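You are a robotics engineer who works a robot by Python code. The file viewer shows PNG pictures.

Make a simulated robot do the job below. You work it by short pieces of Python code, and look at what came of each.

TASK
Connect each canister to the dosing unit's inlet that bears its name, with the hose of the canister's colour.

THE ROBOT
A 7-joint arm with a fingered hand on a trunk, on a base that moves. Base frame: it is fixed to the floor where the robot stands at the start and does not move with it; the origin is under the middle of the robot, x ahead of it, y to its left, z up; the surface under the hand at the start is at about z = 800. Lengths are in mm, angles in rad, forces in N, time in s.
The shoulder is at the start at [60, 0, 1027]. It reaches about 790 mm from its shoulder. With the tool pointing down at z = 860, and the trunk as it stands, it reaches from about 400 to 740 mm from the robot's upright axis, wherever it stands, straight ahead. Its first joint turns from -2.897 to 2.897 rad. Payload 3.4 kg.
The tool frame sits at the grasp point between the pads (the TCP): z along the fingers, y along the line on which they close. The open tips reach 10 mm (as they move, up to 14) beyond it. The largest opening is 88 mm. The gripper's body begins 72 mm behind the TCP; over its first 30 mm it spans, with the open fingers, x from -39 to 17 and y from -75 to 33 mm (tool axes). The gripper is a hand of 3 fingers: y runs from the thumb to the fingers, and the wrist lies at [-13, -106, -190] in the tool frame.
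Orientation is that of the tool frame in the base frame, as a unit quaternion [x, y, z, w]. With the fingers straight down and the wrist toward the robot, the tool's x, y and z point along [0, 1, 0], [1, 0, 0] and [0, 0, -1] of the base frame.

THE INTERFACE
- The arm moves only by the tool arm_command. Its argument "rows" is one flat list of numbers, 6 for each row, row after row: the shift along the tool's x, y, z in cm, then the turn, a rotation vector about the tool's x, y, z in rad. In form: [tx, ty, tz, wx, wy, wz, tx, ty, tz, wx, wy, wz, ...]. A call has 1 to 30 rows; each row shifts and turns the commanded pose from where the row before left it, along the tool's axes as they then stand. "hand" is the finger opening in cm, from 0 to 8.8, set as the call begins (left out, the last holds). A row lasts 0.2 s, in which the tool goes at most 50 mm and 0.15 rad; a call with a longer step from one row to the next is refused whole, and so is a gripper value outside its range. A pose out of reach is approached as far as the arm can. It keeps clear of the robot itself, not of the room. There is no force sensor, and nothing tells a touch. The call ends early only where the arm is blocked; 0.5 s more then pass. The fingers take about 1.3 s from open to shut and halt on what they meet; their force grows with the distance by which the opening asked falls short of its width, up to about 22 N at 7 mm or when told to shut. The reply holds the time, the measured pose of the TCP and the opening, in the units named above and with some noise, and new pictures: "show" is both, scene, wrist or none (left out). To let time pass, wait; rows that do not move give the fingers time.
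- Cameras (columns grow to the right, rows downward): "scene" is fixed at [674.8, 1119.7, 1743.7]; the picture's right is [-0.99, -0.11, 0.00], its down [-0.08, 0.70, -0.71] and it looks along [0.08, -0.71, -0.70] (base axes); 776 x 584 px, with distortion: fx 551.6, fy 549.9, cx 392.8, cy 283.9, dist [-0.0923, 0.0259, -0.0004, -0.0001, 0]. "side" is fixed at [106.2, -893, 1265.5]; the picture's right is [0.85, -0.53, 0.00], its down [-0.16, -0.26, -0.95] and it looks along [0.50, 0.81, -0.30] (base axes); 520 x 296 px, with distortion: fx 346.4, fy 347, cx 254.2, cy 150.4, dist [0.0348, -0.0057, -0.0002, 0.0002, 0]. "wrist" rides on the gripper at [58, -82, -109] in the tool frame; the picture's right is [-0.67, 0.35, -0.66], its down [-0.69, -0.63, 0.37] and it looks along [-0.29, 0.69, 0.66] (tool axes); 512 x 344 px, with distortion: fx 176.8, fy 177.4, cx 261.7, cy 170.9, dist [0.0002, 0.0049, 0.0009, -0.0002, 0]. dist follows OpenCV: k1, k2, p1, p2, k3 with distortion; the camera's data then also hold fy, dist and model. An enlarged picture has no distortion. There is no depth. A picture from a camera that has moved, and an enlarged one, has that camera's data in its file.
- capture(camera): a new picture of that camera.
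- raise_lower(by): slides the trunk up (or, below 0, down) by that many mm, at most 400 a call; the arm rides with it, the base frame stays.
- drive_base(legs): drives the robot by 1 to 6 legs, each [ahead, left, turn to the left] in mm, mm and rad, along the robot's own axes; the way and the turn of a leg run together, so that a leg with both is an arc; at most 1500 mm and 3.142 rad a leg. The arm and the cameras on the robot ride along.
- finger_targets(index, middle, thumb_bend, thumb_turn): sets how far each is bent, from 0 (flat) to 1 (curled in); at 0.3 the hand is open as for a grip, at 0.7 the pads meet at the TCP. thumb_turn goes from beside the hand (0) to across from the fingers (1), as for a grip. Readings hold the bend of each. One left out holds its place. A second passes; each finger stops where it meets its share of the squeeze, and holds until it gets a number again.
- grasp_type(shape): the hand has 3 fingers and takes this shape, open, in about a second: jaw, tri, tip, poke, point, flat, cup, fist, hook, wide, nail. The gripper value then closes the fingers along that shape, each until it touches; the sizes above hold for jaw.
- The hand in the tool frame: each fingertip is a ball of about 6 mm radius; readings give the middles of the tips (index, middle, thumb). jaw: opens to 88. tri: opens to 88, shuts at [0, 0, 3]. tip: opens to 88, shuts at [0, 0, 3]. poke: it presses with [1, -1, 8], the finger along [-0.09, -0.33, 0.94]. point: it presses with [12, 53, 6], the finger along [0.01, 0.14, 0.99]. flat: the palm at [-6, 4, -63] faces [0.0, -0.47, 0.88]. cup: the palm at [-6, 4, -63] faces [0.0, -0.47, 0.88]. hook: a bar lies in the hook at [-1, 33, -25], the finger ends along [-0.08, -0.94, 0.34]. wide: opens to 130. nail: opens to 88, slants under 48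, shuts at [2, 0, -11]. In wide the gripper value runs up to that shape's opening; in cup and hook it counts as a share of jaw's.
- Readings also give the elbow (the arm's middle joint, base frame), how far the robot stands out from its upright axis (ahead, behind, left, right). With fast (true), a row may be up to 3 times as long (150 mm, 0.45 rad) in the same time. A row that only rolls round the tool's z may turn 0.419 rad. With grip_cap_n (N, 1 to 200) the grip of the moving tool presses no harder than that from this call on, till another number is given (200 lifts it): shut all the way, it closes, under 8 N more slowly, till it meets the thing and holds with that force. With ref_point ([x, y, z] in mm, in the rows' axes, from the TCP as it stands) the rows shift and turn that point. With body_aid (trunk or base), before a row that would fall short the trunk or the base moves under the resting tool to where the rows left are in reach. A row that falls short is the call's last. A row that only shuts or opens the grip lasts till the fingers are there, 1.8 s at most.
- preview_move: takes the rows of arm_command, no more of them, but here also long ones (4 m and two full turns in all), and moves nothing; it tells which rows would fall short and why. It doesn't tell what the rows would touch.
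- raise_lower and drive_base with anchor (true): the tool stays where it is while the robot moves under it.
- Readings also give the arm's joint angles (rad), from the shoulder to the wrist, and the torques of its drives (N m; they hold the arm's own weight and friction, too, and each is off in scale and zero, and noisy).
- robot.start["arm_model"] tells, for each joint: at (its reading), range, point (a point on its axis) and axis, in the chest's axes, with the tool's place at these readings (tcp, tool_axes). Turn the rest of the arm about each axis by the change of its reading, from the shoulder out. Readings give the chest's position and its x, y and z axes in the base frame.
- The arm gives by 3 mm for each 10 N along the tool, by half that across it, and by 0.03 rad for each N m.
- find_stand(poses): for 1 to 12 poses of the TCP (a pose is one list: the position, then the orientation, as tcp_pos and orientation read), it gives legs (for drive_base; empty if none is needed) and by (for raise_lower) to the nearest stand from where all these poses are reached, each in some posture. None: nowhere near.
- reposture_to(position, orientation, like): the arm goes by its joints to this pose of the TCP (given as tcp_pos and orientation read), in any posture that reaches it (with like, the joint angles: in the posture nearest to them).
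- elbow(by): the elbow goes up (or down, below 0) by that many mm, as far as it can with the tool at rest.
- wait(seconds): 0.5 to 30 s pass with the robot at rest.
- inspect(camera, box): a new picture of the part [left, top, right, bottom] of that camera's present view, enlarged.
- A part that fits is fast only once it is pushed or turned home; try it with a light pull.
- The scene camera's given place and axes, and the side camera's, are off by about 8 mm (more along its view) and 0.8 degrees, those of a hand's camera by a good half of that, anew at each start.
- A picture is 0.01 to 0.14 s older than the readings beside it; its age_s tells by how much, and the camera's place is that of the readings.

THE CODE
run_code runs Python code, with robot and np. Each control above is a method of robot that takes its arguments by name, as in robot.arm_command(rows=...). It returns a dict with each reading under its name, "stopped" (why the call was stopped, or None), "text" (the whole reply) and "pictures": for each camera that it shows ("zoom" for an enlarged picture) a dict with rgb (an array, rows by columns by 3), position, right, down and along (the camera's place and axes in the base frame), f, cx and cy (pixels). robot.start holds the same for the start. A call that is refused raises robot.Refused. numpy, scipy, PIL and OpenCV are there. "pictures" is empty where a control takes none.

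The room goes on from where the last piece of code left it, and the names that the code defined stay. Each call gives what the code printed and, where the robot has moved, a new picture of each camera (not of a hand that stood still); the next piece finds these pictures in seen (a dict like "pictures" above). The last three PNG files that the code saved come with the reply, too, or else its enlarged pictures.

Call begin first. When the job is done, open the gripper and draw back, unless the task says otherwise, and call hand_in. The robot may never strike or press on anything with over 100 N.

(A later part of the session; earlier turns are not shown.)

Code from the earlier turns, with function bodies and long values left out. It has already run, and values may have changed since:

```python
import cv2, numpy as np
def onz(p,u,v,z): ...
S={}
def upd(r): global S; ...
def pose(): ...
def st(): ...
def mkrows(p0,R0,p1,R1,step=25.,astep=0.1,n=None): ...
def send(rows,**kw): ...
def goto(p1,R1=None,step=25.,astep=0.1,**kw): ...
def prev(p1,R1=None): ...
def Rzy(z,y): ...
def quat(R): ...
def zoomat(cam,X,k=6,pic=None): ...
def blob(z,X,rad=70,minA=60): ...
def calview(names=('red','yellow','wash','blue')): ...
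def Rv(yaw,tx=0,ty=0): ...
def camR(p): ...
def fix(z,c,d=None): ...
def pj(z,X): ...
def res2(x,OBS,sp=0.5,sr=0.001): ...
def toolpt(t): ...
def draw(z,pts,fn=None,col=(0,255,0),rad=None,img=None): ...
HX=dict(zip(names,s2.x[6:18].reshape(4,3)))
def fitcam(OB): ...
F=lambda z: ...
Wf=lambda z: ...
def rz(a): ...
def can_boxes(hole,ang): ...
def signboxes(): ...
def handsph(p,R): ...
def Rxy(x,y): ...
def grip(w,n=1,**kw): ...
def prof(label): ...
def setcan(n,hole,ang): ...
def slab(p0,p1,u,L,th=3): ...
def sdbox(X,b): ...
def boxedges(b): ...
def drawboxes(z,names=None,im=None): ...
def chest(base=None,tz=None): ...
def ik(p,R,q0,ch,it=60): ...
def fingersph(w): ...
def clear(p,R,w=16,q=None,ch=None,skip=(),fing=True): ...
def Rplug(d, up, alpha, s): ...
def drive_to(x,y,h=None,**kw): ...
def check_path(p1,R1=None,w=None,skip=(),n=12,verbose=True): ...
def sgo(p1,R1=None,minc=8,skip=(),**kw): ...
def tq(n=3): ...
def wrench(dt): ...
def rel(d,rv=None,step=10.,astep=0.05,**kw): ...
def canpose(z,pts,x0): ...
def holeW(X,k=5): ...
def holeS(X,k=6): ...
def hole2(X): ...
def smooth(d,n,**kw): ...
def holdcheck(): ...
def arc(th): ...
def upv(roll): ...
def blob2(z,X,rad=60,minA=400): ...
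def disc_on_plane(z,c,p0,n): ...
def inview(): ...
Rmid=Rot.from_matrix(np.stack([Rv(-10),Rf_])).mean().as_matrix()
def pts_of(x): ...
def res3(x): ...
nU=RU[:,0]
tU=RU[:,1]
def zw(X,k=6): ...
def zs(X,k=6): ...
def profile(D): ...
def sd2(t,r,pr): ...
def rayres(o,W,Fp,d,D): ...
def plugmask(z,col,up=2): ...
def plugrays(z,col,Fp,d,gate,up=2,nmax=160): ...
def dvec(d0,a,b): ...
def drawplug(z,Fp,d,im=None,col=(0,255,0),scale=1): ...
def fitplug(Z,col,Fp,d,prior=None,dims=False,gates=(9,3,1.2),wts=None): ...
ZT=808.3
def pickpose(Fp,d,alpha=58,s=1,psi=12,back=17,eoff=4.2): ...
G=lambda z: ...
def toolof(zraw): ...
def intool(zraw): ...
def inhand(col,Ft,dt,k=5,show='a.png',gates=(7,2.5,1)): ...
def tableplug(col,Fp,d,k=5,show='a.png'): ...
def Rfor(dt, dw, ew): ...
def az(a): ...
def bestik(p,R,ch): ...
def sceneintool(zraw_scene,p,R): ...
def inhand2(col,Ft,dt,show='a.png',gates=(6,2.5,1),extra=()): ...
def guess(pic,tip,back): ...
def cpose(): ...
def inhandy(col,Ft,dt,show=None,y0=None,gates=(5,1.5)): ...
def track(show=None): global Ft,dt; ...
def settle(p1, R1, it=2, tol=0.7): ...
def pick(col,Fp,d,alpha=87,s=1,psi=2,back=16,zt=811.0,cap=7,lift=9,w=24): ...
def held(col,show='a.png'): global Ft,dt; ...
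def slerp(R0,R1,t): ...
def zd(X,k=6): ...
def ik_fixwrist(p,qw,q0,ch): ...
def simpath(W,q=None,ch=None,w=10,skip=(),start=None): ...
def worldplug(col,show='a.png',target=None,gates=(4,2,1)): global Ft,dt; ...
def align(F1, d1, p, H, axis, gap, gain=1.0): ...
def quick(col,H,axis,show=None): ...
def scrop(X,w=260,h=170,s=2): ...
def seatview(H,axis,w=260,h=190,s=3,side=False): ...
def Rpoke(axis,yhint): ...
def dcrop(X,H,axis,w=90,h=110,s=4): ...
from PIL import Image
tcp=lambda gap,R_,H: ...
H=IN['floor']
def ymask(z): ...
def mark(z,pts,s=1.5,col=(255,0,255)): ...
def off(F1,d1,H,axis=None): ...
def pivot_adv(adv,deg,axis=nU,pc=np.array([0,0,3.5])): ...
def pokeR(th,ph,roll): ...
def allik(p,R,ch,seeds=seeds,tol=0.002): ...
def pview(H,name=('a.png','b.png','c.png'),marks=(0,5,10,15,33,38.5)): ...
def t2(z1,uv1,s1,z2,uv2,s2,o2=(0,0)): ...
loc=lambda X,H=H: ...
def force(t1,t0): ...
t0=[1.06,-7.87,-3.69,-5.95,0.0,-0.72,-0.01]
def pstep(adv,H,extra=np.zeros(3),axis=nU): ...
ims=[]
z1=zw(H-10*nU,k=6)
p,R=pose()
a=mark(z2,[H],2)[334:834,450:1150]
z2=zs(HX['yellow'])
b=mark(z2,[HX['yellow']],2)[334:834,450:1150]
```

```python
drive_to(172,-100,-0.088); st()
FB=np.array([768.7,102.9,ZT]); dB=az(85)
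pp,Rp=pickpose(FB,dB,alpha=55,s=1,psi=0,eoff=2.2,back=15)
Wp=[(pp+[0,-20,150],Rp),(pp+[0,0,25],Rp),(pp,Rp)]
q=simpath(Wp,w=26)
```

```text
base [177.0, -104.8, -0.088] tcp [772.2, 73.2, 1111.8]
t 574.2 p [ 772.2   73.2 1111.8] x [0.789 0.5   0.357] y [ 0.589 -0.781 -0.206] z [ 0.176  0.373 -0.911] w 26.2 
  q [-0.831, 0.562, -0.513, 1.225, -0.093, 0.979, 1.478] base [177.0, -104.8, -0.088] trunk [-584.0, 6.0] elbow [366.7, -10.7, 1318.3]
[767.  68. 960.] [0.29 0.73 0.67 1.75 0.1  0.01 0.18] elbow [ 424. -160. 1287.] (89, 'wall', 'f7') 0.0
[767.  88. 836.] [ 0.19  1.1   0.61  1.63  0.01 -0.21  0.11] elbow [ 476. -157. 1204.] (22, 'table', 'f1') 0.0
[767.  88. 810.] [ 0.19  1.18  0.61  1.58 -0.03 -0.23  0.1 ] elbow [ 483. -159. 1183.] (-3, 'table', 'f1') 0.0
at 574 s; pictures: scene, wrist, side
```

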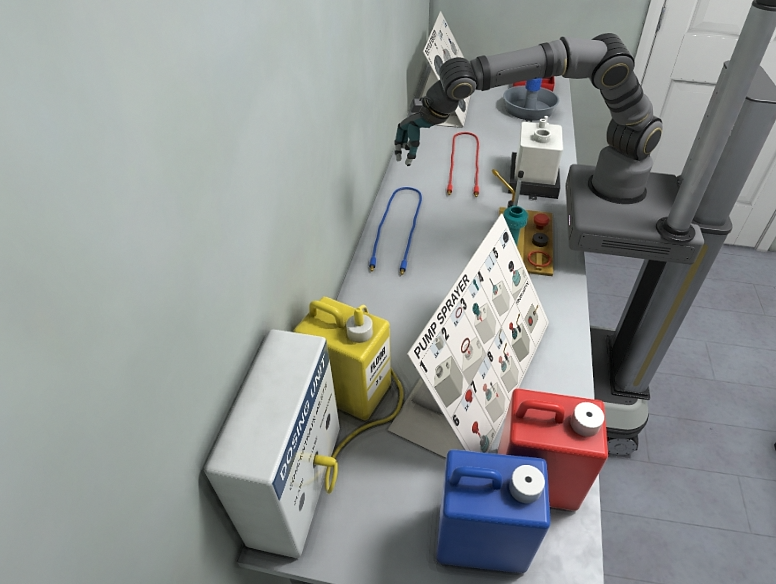

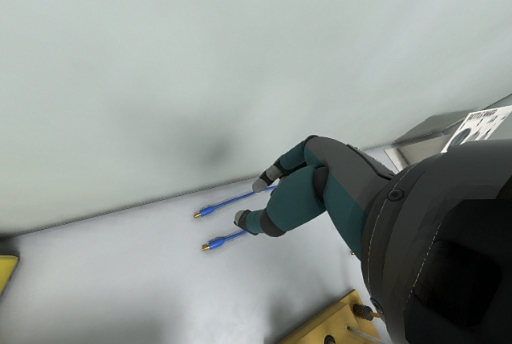

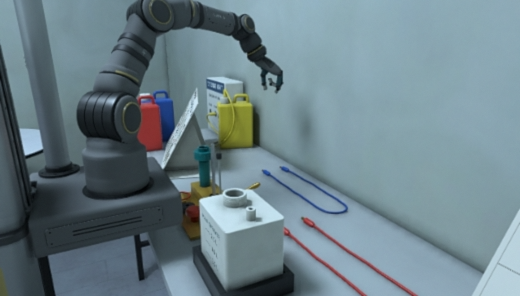

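```python
qc=np.array(S['joint angles'])
for b in ((177,-104),(120,-104),(90,-104),(120,-160),(140,-200),(100,-50)):
    ch=chest((b[0],b[1],-0.088),S['chest position'][2]); sh=np.array([b[0]-177,b[1]+104.8,0]); print(b)
    simpath(Wp[:2],w=26,q=qc,ch=ch,start=(pose()[0]+sh,pose()[1]))
```

```text
(177, -104)
[767.  68. 960.] [0.29 0.73 0.67 1.75 0.09 0.01 0.2 ] elbow [ 425. -160. 1288.] (89, 'wall', 'f7') 0.0
[767.  88. 836.] [ 0.19  1.09  0.61  1.64  0.   -0.22  0.13] elbow [ 478. -157. 1205.] (22, 'table', 'f1') 0.0
(120, -104)
[767.  68. 960.] [0.15 0.87 0.55 1.44 0.16 0.16 0.13] elbow [ 396. -143. 1258.] (89, 'wall', 'f7') 0.0
[767.  88. 836.] [ 0.11  1.22  0.58  1.31  0.08 -0.03  0.03] elbow [ 434. -141. 1174.] (22, 'table', 'f1') 0.0
(90, -104)
[767.  68. 960.] [0.07 0.96 0.48 1.24 0.19 0.25 0.11] elbow [ 380. -130. 1236.] (89, 'wall', 'f7') 0.0
[767.  88. 836.] [0.04 1.3  0.54 1.09 0.14 0.08 0.  ] elbow [ 409. -125. 1152.] (22, 'table', 'f1') 0.0
(120, -160)
[767.  68. 960.] [-0.06  0.87  0.42  1.37  0.09  0.14  0.34] elbow [ 400. -157. 1255.] (89, 'wall', 'f7') 0.0
[767.  88. 836.] [-0.11  1.21  0.43  1.22  0.04 -0.04  0.28] elbow [ 435. -145. 1173.] (22, 'table', 'f1') 0.0
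(140, -200)
[767.  68. 960.] [-0.21  0.83  0.33  1.41  0.02  0.1   0.52] elbow [ 411. -169. 1263.] (89, 'wall', 'f7') 0.0
[767.  88. 836.] [-0.28  1.17  0.3   1.26 -0.01 -0.09  0.5 ] elbow [ 446. -148. 1183.] (22, 'table', 'f1') 0.0
(100, -50)
[767.  68. 960.] [ 0.26  0.93  0.57  1.34  0.26  0.26 -0.07] elbow [ 379. -114. 1244.] (89, 'wall', 'f7') 0.0
[767.  88. 836.] [ 0.23  1.28  0.64  1.22  0.2   0.08 -0.21] elbow [ 411. -117. 1159.] (22, 'table', 'f1') 0.0
at 574 s; pictures: none, as the robot has not moved
```

```python
sgo(Wp[0][0],Wp[0][1],step=20,astep=0.08); st()
FB,dB=tableplug('blue',FB,dB,show='b.png')
pp,Rp=pickpose(FB,dB,alpha=55,s=1,psi=0,eoff=2.2,back=15)
sgo(pp+[0,0,25],Rp,step=15); st()
FB,dB=tableplug('blue',FB,dB)
```

```text
path clearance (89, 'wall', 'f7', np.float64(1.0)) ik 0.0002 [0.29 0.73 0.67 1.75 0.11 0.01 0.17]
t 577.0 p [768.1  68.2 960. ] x [0.071 0.815 0.575] y [ 0.996 -0.085 -0.003] z [ 0.046  0.573 -0.818] w 26.1 
  q [0.284, 0.737, 0.667, 1.737, 0.084, 0.019, 0.194] base [177.0, -104.6, -0.088] trunk [-584.0, 6.0] elbow [425.6, -161.5, 1286.8]
plug [770.801 102.931 808.3  ] [ 0.049  0.999 -0.   ] {'n': [162], 'med': [0.05]}
path clearance (22, 'table', 'f1', np.float64(1.0)) ik 0.0007 [ 0.22  1.13  0.64  1.6  -0.04 -0.17  0.1 ]
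t 579.4 p [770.9  86.9 835.4] x [0.041 0.817 0.575] y [ 0.999 -0.051  0.002] z [ 0.031  0.574 -0.818] w 26.1 
  q [0.218, 1.129, 0.641, 1.592, -0.044, -0.166, 0.101] base [177.0, -104.6, -0.088] trunk [-584.0, 6.0] elbow [479.1, -164.6, 1196.8]
plug [770.561 102.979 808.3  ] [0.05  0.999 0.   ] {'n': [153], 'med': [0.04]}
at 579 s; pictures: scene, wrist, side, b.png, a.png
```

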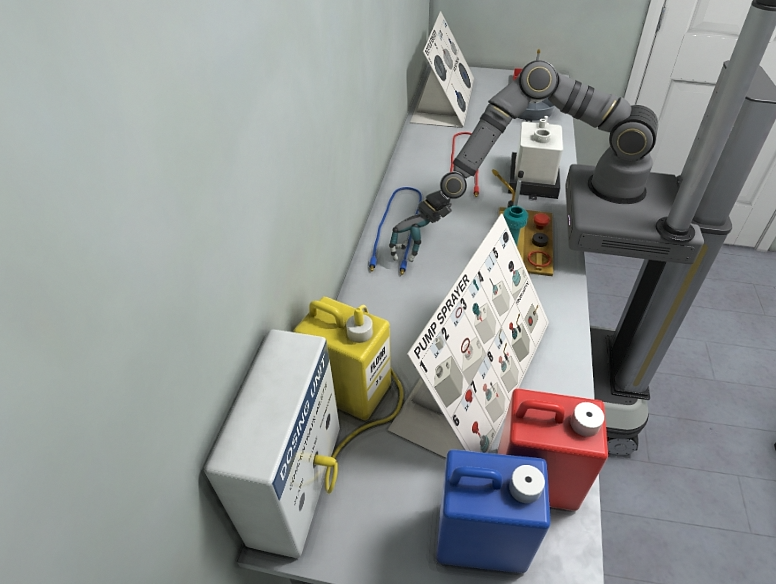

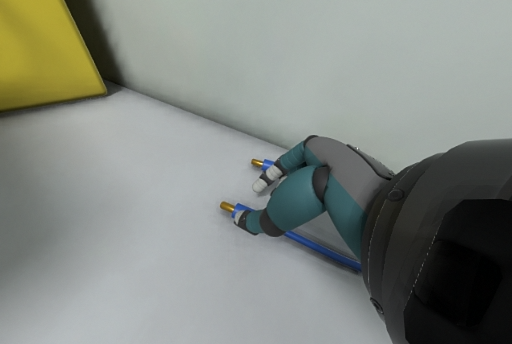

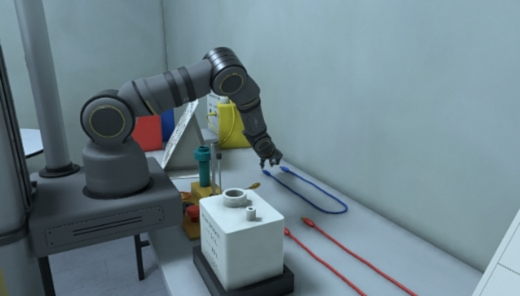

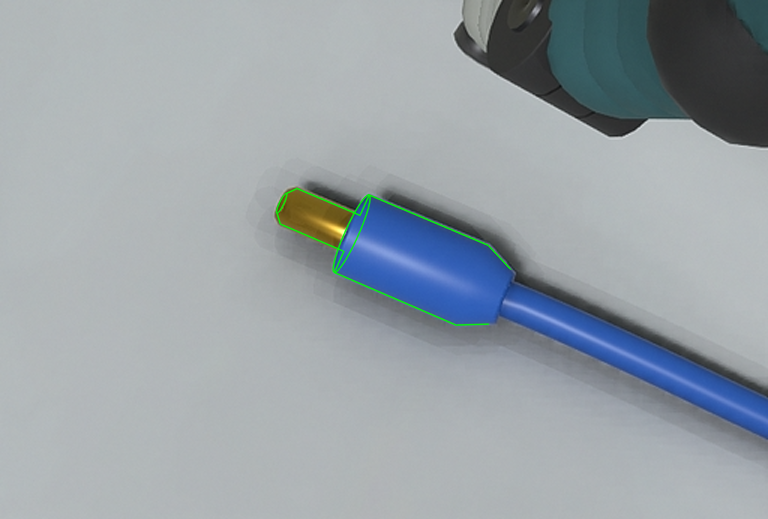

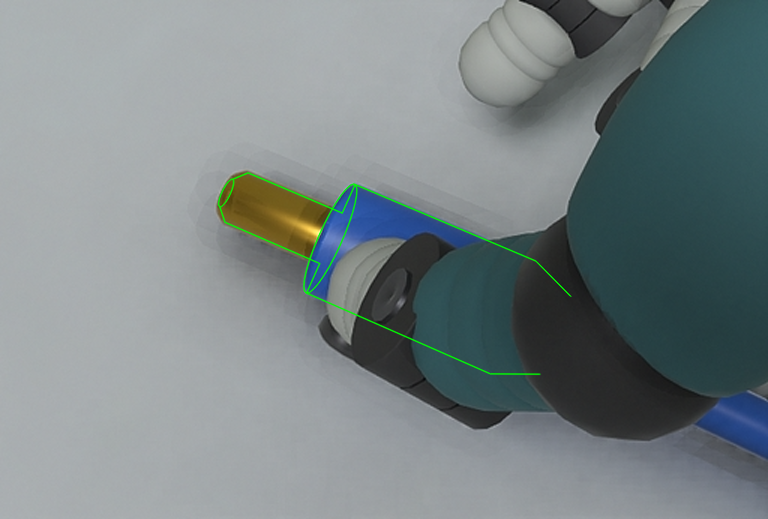

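```python
Ft,dt=pick('blue',FB,dB,alpha=55,s=1,psi=0,back=16,zt=810.6,cap=7,lift=9,w=26)
Ft,dt=held('blue',show=None)
grip(0,n=3,grip_cap_n=10); smooth(np.array([0,10,60.]),7); Ft,dt=held('blue',show='b.png')
p,R=cpose(); z3=zd(p,k=4); Image.fromarray(cv2.resize(z3['rgb'],None,fx=2,fy=2,interpolation=cv2.INTER_CUBIC)).save('c.png')
```

```text
plug [770.727 103.209 808.301] [0.046 0.999 0.   ] {'n': [202], 'med': [0.05]}
at [ 0.371 -0.287 -0.823]
closed [ 0.187 -0.093 -1.082] 13.7 [[0.0, 9.4, 2.9], [-6.4, -3.0, -44.9], [-0.5, -15.6, 1.4]]
expected [12.497 -0.269 10.196] [ 0.82  -0.005  0.572]
lifted 13.7 [[0.0, 9.4, 2.9], [-6.4, -3.0, -44.9], [-0.5, -15.6, 1.4]]
t 586.2 face [11.37  -0.583 13.481] dir [ 0.835 -0.025  0.549] z0 6.00 w 13.7 [[0.0, 9.4, 2.9], [-6.4, -3.0, -44.9], [-0.5, -15.6, 1.4]] {'n': [208], 'med': [0.1]}
t 588.7 face [12.387 -0.512 13.039] dir [ 0.881 -0.017  0.472] z0 6.40 w 11.3 [[1.2, 9.2, 3.7], [-6.6, -3.1, -46.3], [1.4, -14.7, 1.3]] {'n': [206], 'med': [0.08]}
at 589 s; pictures: scene, wrist, side, b.png, c.png
```

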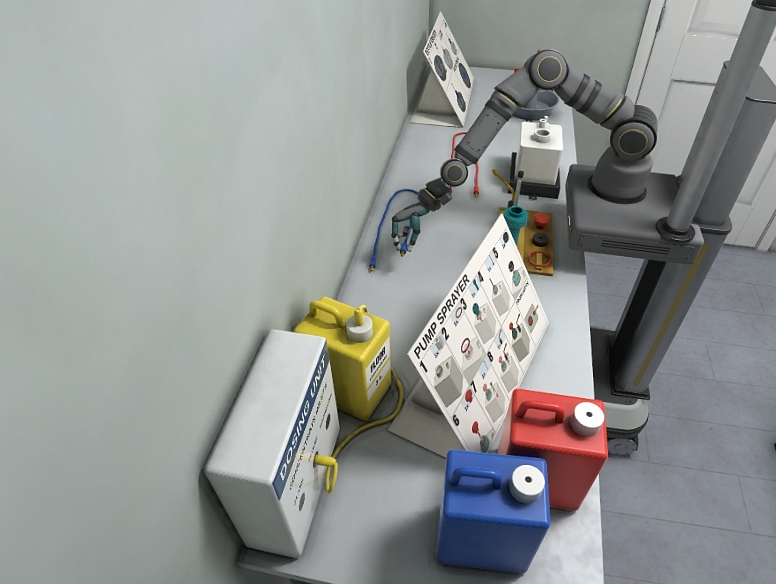

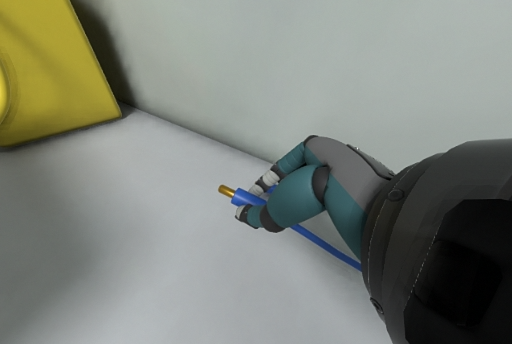

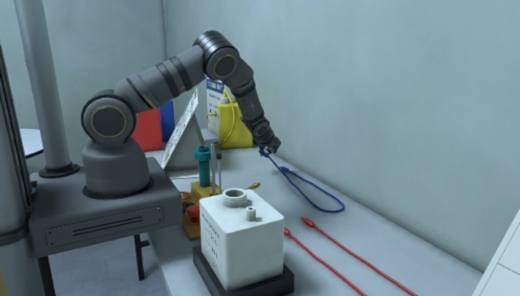

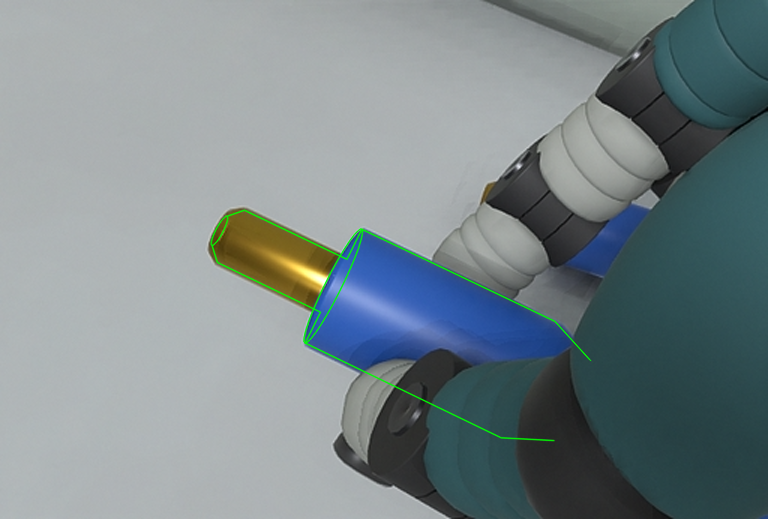

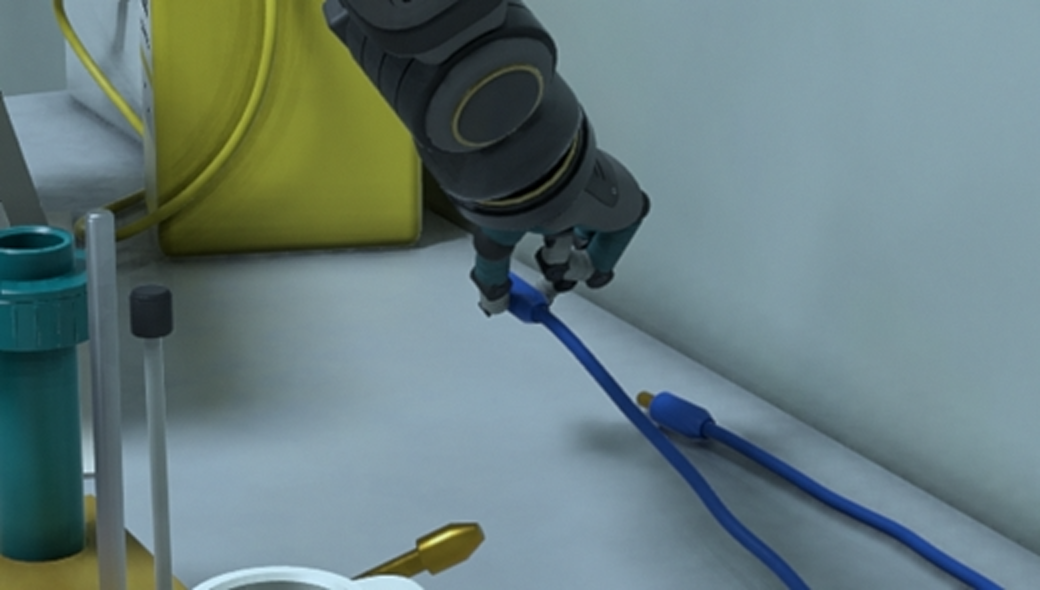

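```python
def held(col,show='a.png'):
    global Ft,dt
    if S['width']<4: raise RuntimeError('plug lost')
    y0=0.5*(S['fingertips'][0][1]+S['fingertips'][2][1])
    F1,d1=inhandy(col,Ft,dt,show=show,y0=y0,gates=(8,4,1.5)); print('   alpha %.1f  face %.1f ahead'%(np.degrees(np.arctan2(d1[0],d1[2])),(F1-[0,y0,3.])@d1)); return F1,d1
Ft,dt=held('blue',show=None)
def Rc(azd,roll,pitch=0,dt_=None):
    d=az(azd)*np.cos(np.radians(pitch))+np.array([0,0,np.sin(np.radians(pitch))]); l=np.cross([0,0,1.],az(azd)); u=np.cross(d,l)
    return Rfor(dt if dt_ is None else dt_,d,u*np.cos(np.radians(roll))+l*np.sin(np.radians(roll)))
Wp=[(np.array([775,100,885.]),Rc(60,-25)),(np.array([780,100,890.]),Rc(25,-30)),(np.array([780,100,900.]),Rc(0,-32)),(np.array([775,110,1000.]),Rc(0,-48)),(np.array([770,130,1100.]),Rc(0,-60))]
q=simpath(Wp)
```

```text
t 588.7 face [13.272 -2.75   9.735] dir [ 0.877 -0.001  0.481] z0 2.45 w 11.3 [[1.2, 9.2, 3.7], [-6.6, -3.1, -46.3], [1.4, -14.7, 1.3]] {'n': [204], 'med': [0.04]}
   alpha 61.2  face 14.9 ahead
[775. 100. 885.] [-0.44  0.89 -0.11  1.39  0.39  0.42  0.77] elbow [ 447.  -34. 1249.] (64, 'table', 'f1') 0.0
[780. 100. 890.] [-0.81  0.93 -0.51  1.41  0.46  0.5   1.54] elbow [ 417.   29. 1242.] (69, 'table', 'f1') 0.001
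[780. 100. 900.] [-1.01  1.03 -0.75  1.34  0.48  0.68  2.09] elbow [ 397.   66. 1223.] (68, 'sign', 'fore0.8') 0.0
[ 775.  110. 1000.] [-0.93  0.72 -0.67  1.45  0.59  0.74  1.93] elbow [ 380.   20. 1289.] (74, 'sign', 'fore0.8') 0.0
[ 770.  130. 1100.] [-0.89  0.55 -0.65  1.38  0.66  0.9   1.94] elbow [ 363.   -9. 1318.] (109, 'wall', 'h7') 0.0
at 589 s; pictures: 1274_zoom.png
```

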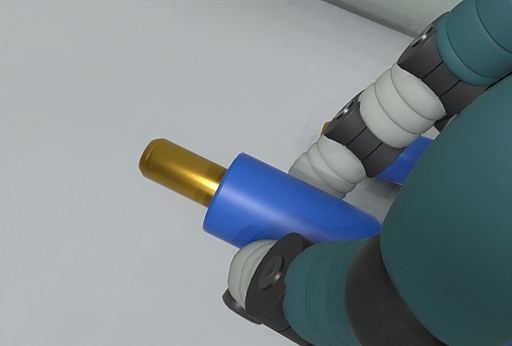

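```python
for p_,R_ in Wp[:3]:
    sgo(p_,R_,step=12,astep=0.07); Ft,dt=held('blue',show=None)
    if np.degrees(np.arctan2(dt[0],dt[2]))>75: break
st()
def sview(X,k=4,name='a.png'):
    z2=zs(X,k=k); z3=zd(X,k=k); a=z2['rgb']; b=cv2.resize(z3['rgb'],None,fx=584/296,fy=584/296,interpolation=cv2.INTER_CUBIC)
    Image.fromarray(np.hstack([a,b[:584,130:900]])).save(name)
sview(cpose()[0]+[0,-50,-30],k=3)
```

```text
path clearance (64, 'table', 'f1', np.float64(0.08)) ik 0.0 [-0.45  0.89 -0.11  1.39  0.4   0.42  0.77]
t 591.2 face [12.948 -3.011  9.941] dir [ 0.872 -0.017  0.489] z0 2.68 w 11.3 [[1.2, 9.2, 3.7], [-6.6, -3.1, -46.3], [1.4, -14.7, 1.3]] {'n': [207], 'med': [0.08]}
   alpha 60.7  face 14.7 ahead
path clearance (69, 'table', 'f1', np.float64(0.08)) ik 0.0 [-0.81  0.93 -0.51  1.41  0.46  0.5   1.54]
t 593.5 face [12.667 -3.095 10.414] dir [ 0.854 -0.023  0.519] z0 2.72 w 11.3 [[1.2, 9.2, 3.7], [-6.6, -3.1, -46.3], [1.4, -14.7, 1.3]] {'n': [208], 'med': [0.11]}
   alpha 58.7  face 14.7 ahead
path clearance (68, 'sign', 'fore0.8', np.float64(1.0)) ik 0.0008 [-1.01  1.03 -0.75  1.34  0.48  0.68  2.09]
t 595.4 face [17.645 -3.081 14.381] dir [ 0.827 -0.016  0.562] z0 2.39 w 11.3 [[1.2, 9.2, 3.7], [-6.6, -3.1, -46.3], [1.4, -14.7, 1.3]] {'n': [181], 'med': [0.23]}
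   alpha 55.8  face 21.0 ahead
t 595.4 p [781.1  98.3 898.9] x [ 0.876 -0.255  0.408] y [ 0.002 -0.846 -0.533] z [ 0.482  0.468 -0.741] w 11.3 
  q [-1.0, 1.03, -0.74, 1.34, 0.48, 0.672, 2.079] base [177.0, -104.6, -0.088] trunk [-584.0, 6.0] elbow [397.8, 62.8, 1224.7]
Traceback (most recent call last):
  File "code131", line 8, in <module>
    sview(cpose()[0]+[0,-50,-30],k=3)
    ~~~~~^^^^^^^^^^^^^^^^^^^^^^^^^^^^
  File "code131", line 7, in sview
    Image.fromarray(np.hstack([a,b[:584,130:900]])).save(name)
                    ~~~~~~~~~^^^^^^^^^^^^^^^^^^^^^
ValueError: all the input array dimensions except for the concatenation axis must match exactly, but along dimension 0, the array at index 0 has size 584 and the array at index 1 has size 582
at 595 s; pictures: scene, wrist, side, 1286_zoom.png, 1288_zoom.png, 1289_zoom.png
```

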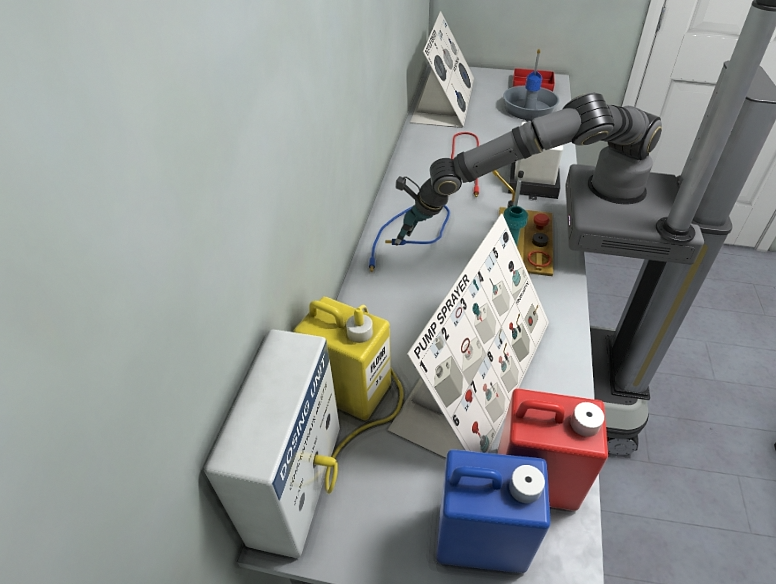

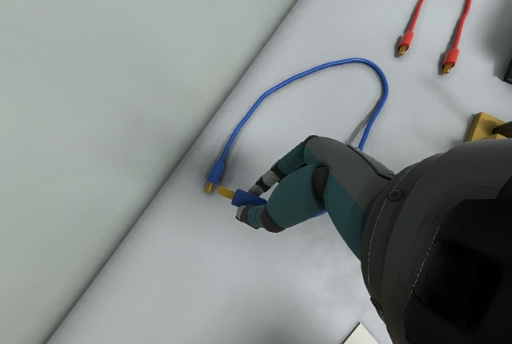

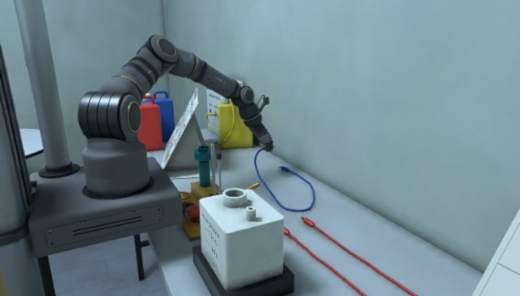

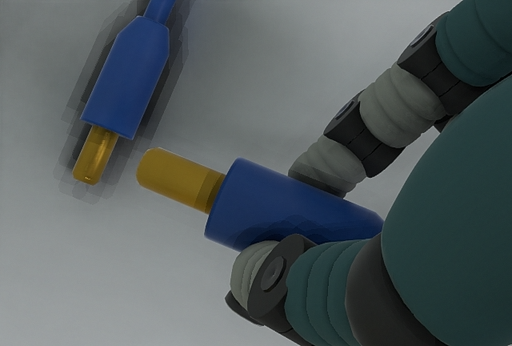

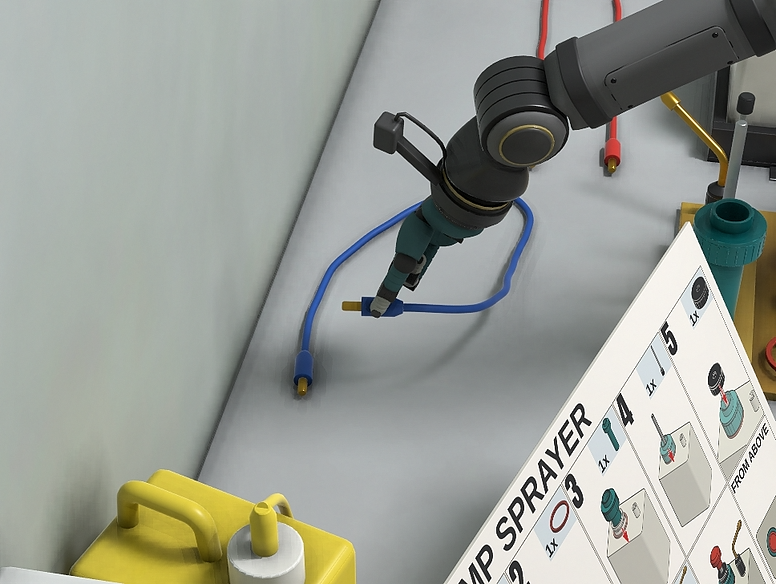

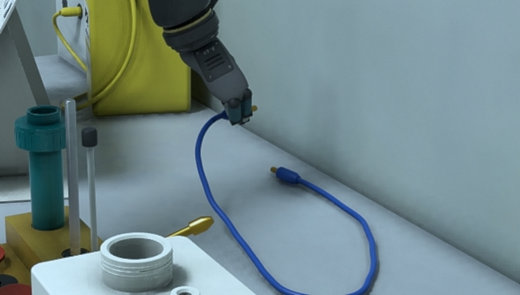

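```python
def sview(X,k=4,name='a.png'):
    z2=zs(X,k=k); z3=zd(X,k=k); a=z2['rgb']; b=cv2.resize(z3['rgb'],(1030,a.shape[0]),interpolation=cv2.INTER_CUBIC)
    Image.fromarray(np.hstack([a,b[:,130:900]])).save(name)
def held(col,show='a.png'):
    global Ft,dt
    if S['width']<4: raise RuntimeError('plug lost')
    y0=0.5*(S['fingertips'][0][1]+S['fingertips'][2][1])
    F1,d1=inhandy(col,Ft,dt,show=show,y0=y0,gates=(5,1.5))
    a0=(Ft-[0,y0,3.])@dt; a1=(F1-[0,y0,3.])@d1
    print('   alpha %.1f  face %.1f ahead'%(np.degrees(np.arctan2(d1[0],d1[2])),a1))
    if abs(a1-a0)>2.5: print('   suspicious fit, kept old face distance'); F1=F1-(a1-a0)*d1
    return F1,d1
alpha=lambda: np.degrees(np.arctan2(dt[0],dt[2]))
Ft=np.array([12.5,-3.1,10.6]); dt=np.array([.845,-.02,.535]); dt/=np.linalg.norm(dt)
for p_,a_,r_ in (([780,120,970.],10,-45),([780,140,1040.],20,-57),([780,170,1105.],25,-65)):
    sgo(np.array(p_),Rc(a_,r_),step=12,astep=0.06); Ft,dt=held('blue',show='b.png')
    if not 45<alpha()<72: break
st(); sview(cpose()[0]+[0,-50,-130],k=2.2)
```

```text
path clearance (75, 'sign', 'fore0.8', np.float64(0.08)) ik 0.0006 [-0.87  0.78 -0.58  1.43  0.59  0.65  1.81]
t 597.4 face [13.326 -2.233 10.325] dir [ 0.85  -0.027  0.527] z0 2.06 w 13.1 [[1.0, 9.8, 2.1], [-6.6, -3.1, -46.3], [1.1, -13.4, 1.6]] {'n': [211], 'med': [0.13]}
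   alpha 58.2  face 15.2 ahead
path clearance (86, 'wall', 'h7', np.float64(1.0)) ik 0.0008 [-0.66  0.7  -0.43  1.28  0.72  0.9   1.58]
t 600.5 face [13.204 -2.195 11.426] dir [ 0.843 -0.023  0.537] z0 3.01 w 13.0 [[1.0, 9.8, 2.1], [-6.6, -3.1, -46.3], [1.1, -13.4, 1.6]] {'n': [217], 'med': [0.16]}
   alpha 57.5  face 15.7 ahead
path clearance (75, 'wall', 'h7', np.float64(1.0)) ik 0.0003 [-0.58  0.72 -0.37  1.05  0.78  1.12  1.62]
t 604.5 face [13.55  -2.24   9.403] dir [ 0.914 -0.027  0.404] z0 3.41 w 13.0 [[1.0, 9.8, 2.1], [-6.6, -3.1, -46.3], [1.1, -13.4, 1.6]] {'n': [222], 'med': [0.18]}
   alpha 66.1  face 15.0 ahead
t 604.5 p [ 780.3  171.7 1104.2] x [ 0.975 -0.099  0.199] y [ 0.149 -0.377 -0.914] z [ 0.166  0.921 -0.352] w 13.0 
  q [-0.578, 0.726, -0.358, 1.047, 0.777, 1.114, 1.621] base [177.0, -104.6, -0.088] trunk [-584.0, 6.0] elbow [415.9, -27.2, 1286.7]
at 607 s; pictures: scene, wrist, side, b.png, a.png
```

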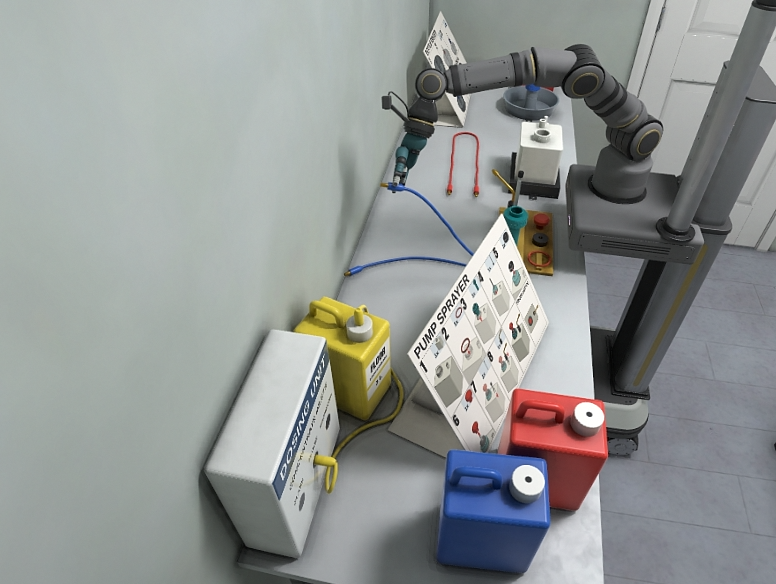

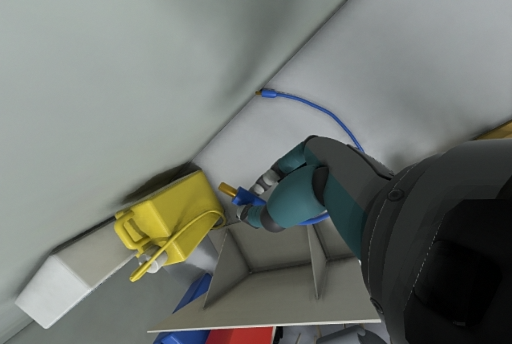

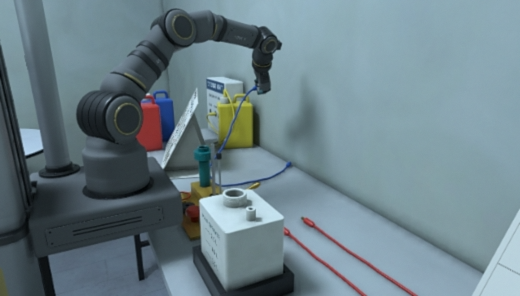

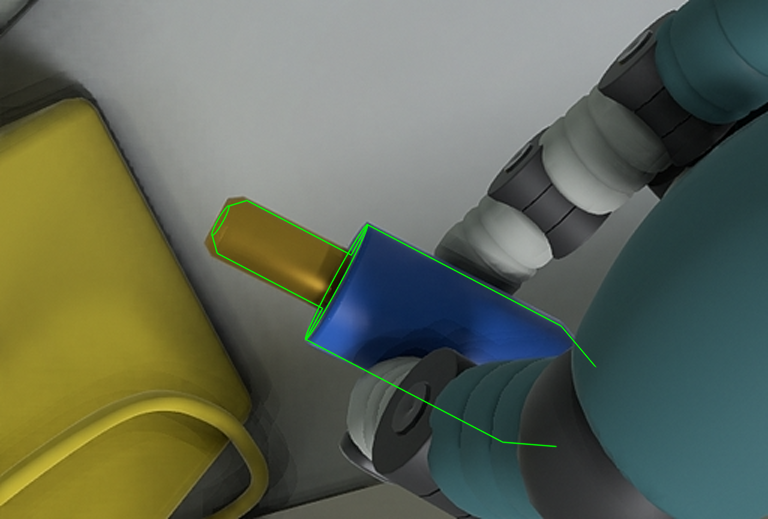

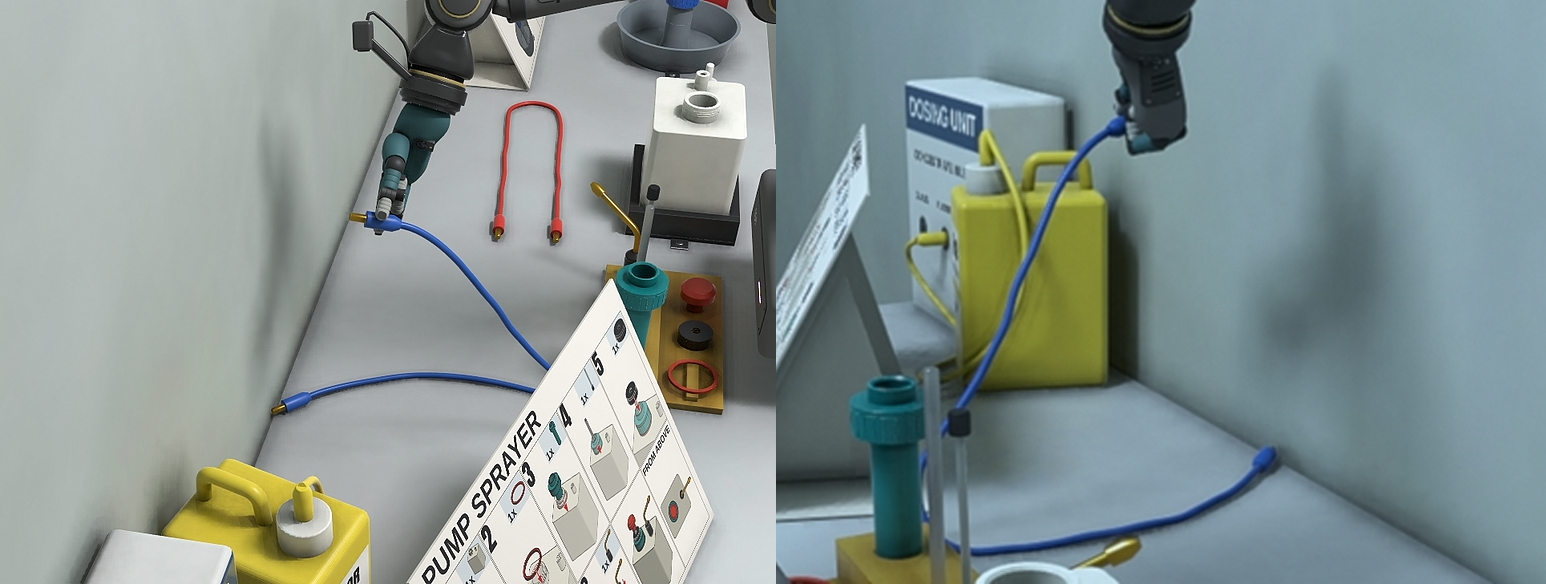

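```python
X0=cpose()[0]+[0,-50,-130]
z3=zd(X0,k=2.2); sx=z3['rgb'].shape[1]/1030; sy=z3['rgb'].shape[0]/584
for u,v in ((940,550),(1000,550),(1100,537),(1200,512),(1265,458)):
    print(np.round(onz(z3,(u-776+130)*sx,v*sy,804)))
z1=zw(np.array([870,130,808.]),k=5); Image.fromarray(cv2.resize(z1['rgb'],None,fx=1.5,fy=1.5,interpolation=cv2.INTER_CUBIC)).save('a.png')
z2=zs(np.array([870,130,808.])); Image.fromarray(z2['rgb']).save('b.png')
z3=zd(np.array([620,100,840.]),k=5); Image.fromarray(cv2.resize(z3['rgb'],None,fx=2,fy=2,interpolation=cv2.INTER_CUBIC)).save('c.png')
Ft,dt=held('blue',show=None)
```

```text
[565.  95. 804.]
[604.  72. 804.]
[683.  53. 804.]
[779.  56. 804.]
[903. 132. 804.]
t 604.5 face [13.978 -1.95   7.781] dir [ 0.96  -0.009  0.278] z0 3.73 w 13.0 [[1.0, 9.8, 2.1], [-6.6, -3.1, -46.3], [1.1, -13.4, 1.6]] {'n': [221], 'med': [0.17]}
   alpha 73.8  face 14.8 ahead
at 611 s; pictures: a.png, b.png, c.png
```

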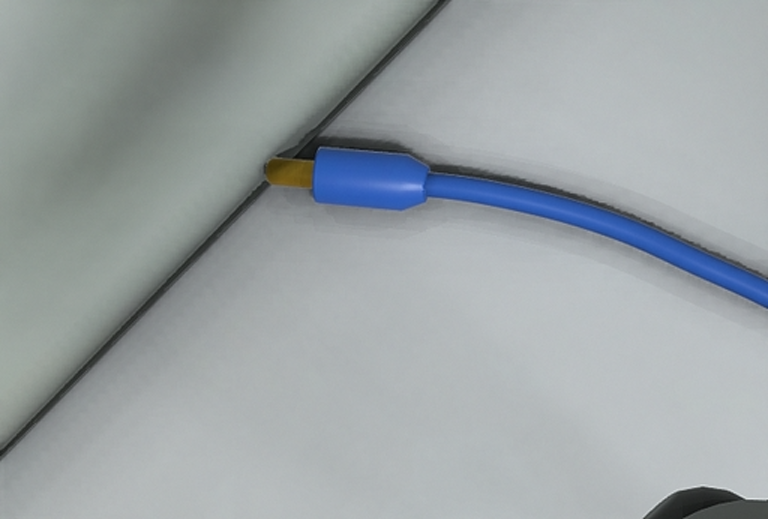

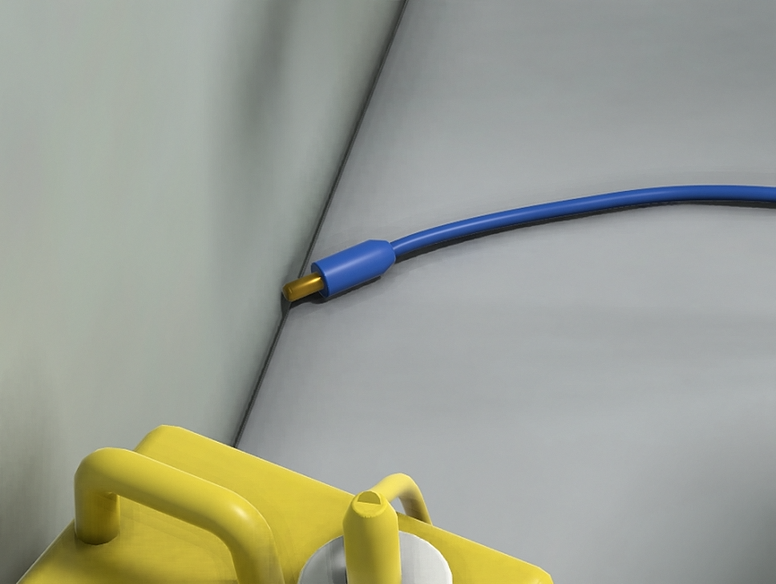

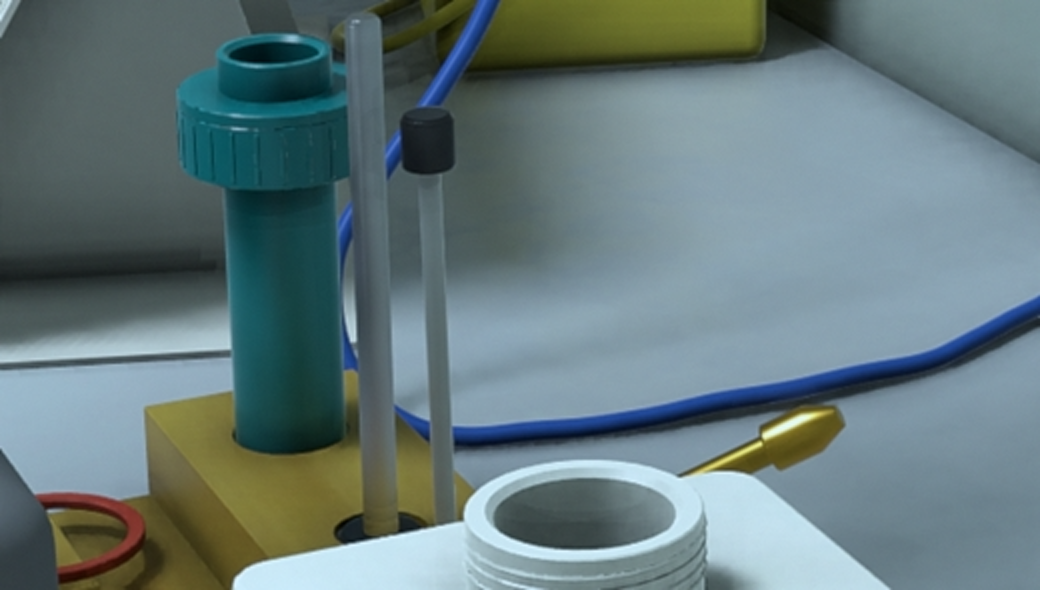

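```python
d57=np.array([np.sin(np.radians(57)),0,np.cos(np.radians(57))])
def Rz_(azz,pz,rollz=0):
    # tool z at azimuth azz, pitched up by pz; tool x up (rollz turns tool x toward the wall side)
    z=az(azz)*np.cos(np.radians(pz))+np.array([0,0,np.sin(np.radians(pz))]); l=np.cross([0,0,1.],az(azz)); u=np.cross(z,l)
    x=u*np.cos(np.radians(rollz))-l*np.sin(np.radians(rollz)); return np.stack([x,np.cross(z,x),z],1)
Wp=[(np.array([770,120,1180.]),Rz_(75,-10,45)),(np.array([755,80,1280.]),Rz_(70,5,15)),(np.array([735,40,1400.]),Rz_(70,18,0))]
q=simpath(Wp)
for w in Wp: print(np.round(w[1]@d57,2))
```

```text
[ 770.  120. 1180.] [-0.48  0.31 -0.23  1.6   1.09  0.61  0.84] elbow [ 343.  -73. 1349.] (80, 'wall', 'h7') 0.0
[ 755.   80. 1280.] [-0.37  0.09 -0.16  1.88  2.1   0.56 -0.37] elbow [ 293.  -98. 1367.] (113, 'wall', 'f6') 0.0
[ 735.   40. 1400.] [-0.34 -0.02 -0.19  1.84  2.34  0.7  -0.58] elbow [ 266. -108. 1372.] (122, 'wall', 'f7') 0.0
[0.74 0.46 0.49]
[0.37 0.37 0.85]
[0.09 0.24 0.97]
at 611 s; pictures: none, as the robot has not moved
```

```python
for p_,R_ in Wp:
    sgo(p_,R_,step=14,astep=0.06); Ft,dt=held('blue',show='b.png')
upd(robot.wait(seconds=1.5)); st(); sview(np.array([750,80,950.]),k=1.8)
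```

```text
path clearance (82, 'wall', 'h7', np.float64(0.08)) ik 0.0 [-0.48  0.31 -0.23  1.6   1.09  0.61  0.84]
t 615.7 face [14.437 -2.013  6.44 ] dir [ 0.985 -0.012  0.169] z0 3.96 w 13.0 [[1.0, 9.8, 2.1], [-6.6, -3.1, -46.3], [1.1, -13.4, 1.6]] {'n': [220], 'med': [0.23]}
   alpha 80.3  face 14.8 ahead
path clearance (113, 'wall', 'f6', np.float64(0.08)) ik 0.0 [-0.35  0.09 -0.15  1.88  2.1   0.56 -0.37]
t 620.6 face [14.313 -1.909  6.5  ] dir [ 0.984 -0.006  0.176] z0 3.94 w 13.1 [[1.0, 9.8, 2.1], [-6.6, -3.1, -46.3], [1.1, -13.4, 1.6]] {'n': [199], 'med': [0.14]}
   alpha 79.9  face 14.7 ahead
path clearance (122, 'wall', 'f7', np.float64(0.08)) ik 0.0004 [-0.32 -0.02 -0.17  1.83  2.34  0.7  -0.58]
t 623.1 face [14.306 -1.881  6.617] dir [ 0.983 -0.005  0.186] z0 3.91 w 13.1 [[1.0, 9.8, 2.1], [-6.6, -3.1, -46.3], [1.1, -13.4, 1.6]] {'n': [201], 'med': [0.15]}
   alpha 79.3  face 14.7 ahead
t 624.7 p [ 734.6   40.5 1401.4] x [-0.108 -0.294  0.95 ] y [ 0.939 -0.343  0.001] z [0.326 0.892 0.313] w 13.1 
  q [-0.309, -0.014, -0.162, 1.829, 2.349, 0.693, -0.581] base [177.0, -104.6, -0.088] trunk [-584.0, 6.0] elbow [264.7, -107.4, 1371.9]
at 625 s; pictures: scene, wrist, side, b.png, a.png
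```

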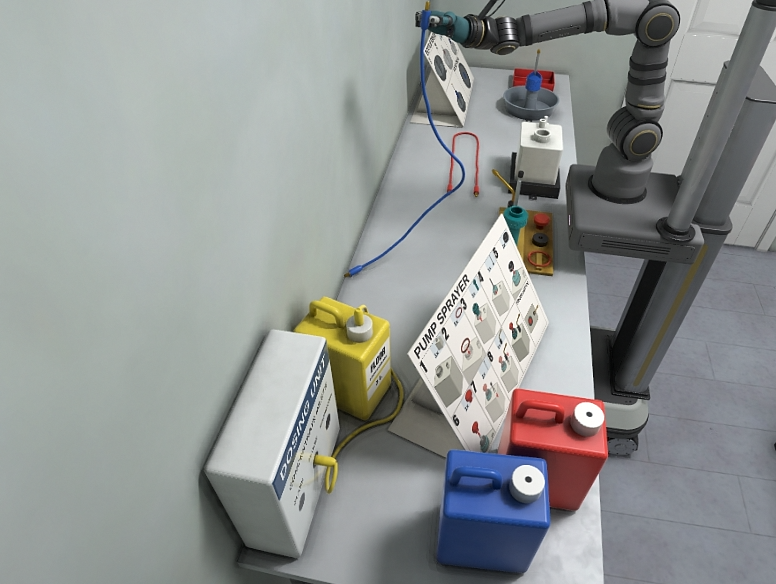

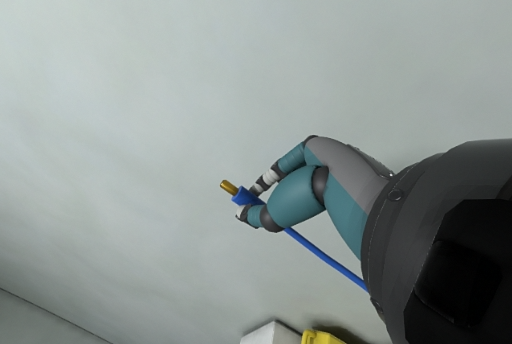

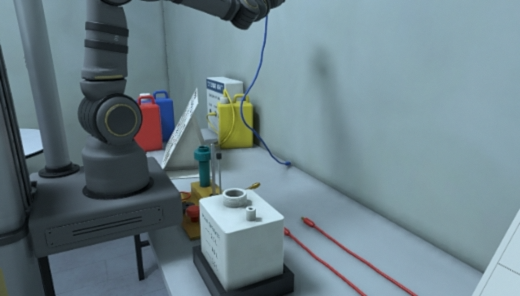

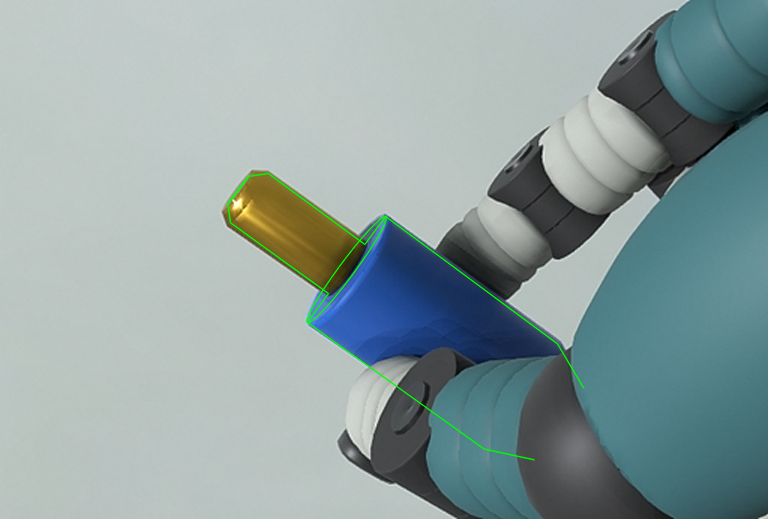

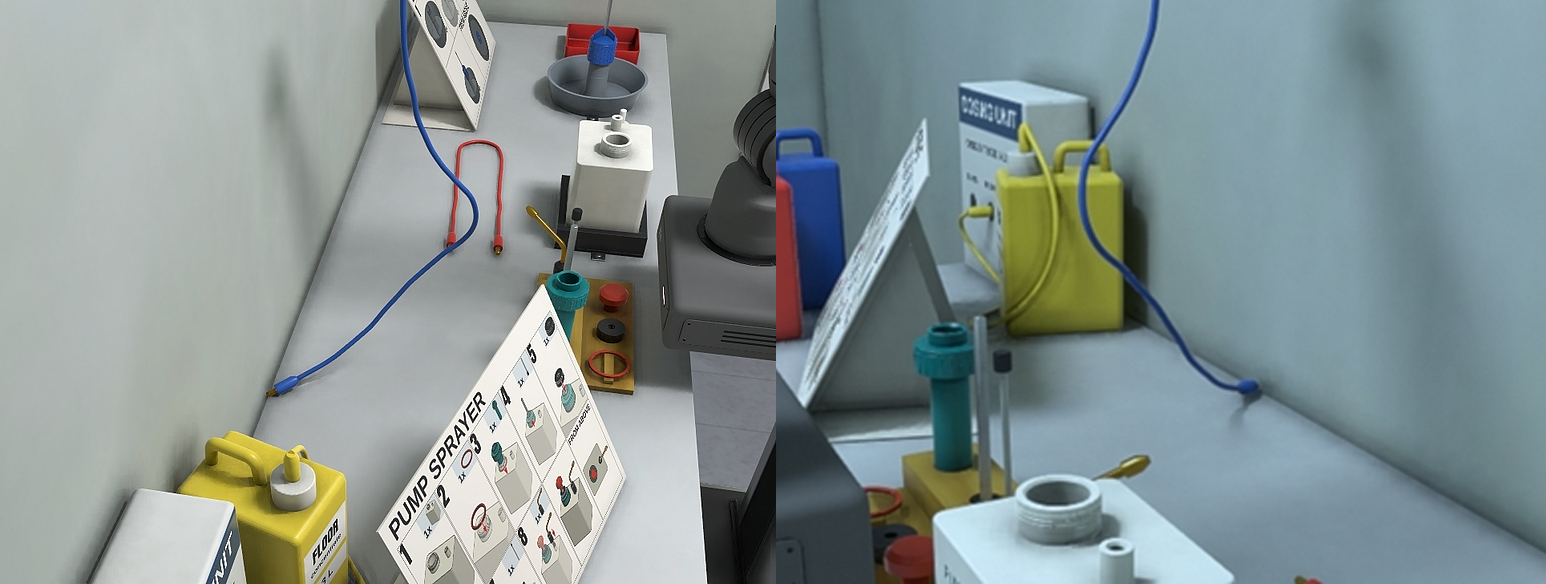

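```python
Wp=[(np.array([720,0,1490.]),Rz_(55,30,0)),(np.array([720,0,1500.]),Rz_(25,45,0)),(np.array([720,0,1500.]),Rz_(20,58,0))]
q=simpath(Wp)
print(prev(*Wp[0]))
```

```text
[ 720.    0. 1490.] [-0.   -0.14  0.19  1.79  2.84  0.51 -0.94] elbow [ 232. -102. 1374.] (133, 'wall', 'f7') 0.065
[ 720.    0. 1500.] [ 1.73 -1.41  0.93  1.67  2.84  0.09  0.63] elbow [ 325.  130. 1172.] (150, 'wall', 'f7') 0.134
[ 720.    0. 1500.] [ 1.79 -1.43  1.02  1.53  2.2  -0.28  1.41] elbow [ 342.  125. 1165.] (155, 'wall', 'f4') 0.124
every row is in reach
fingertips at the last pose, as now bent (base frame): [[730.0, -4.0, 1493.0], [697.0, -28.0, 1461.0], [710.0, 10.0, 1492.0]]
at 625 s; pictures: scene, wrist, side
```

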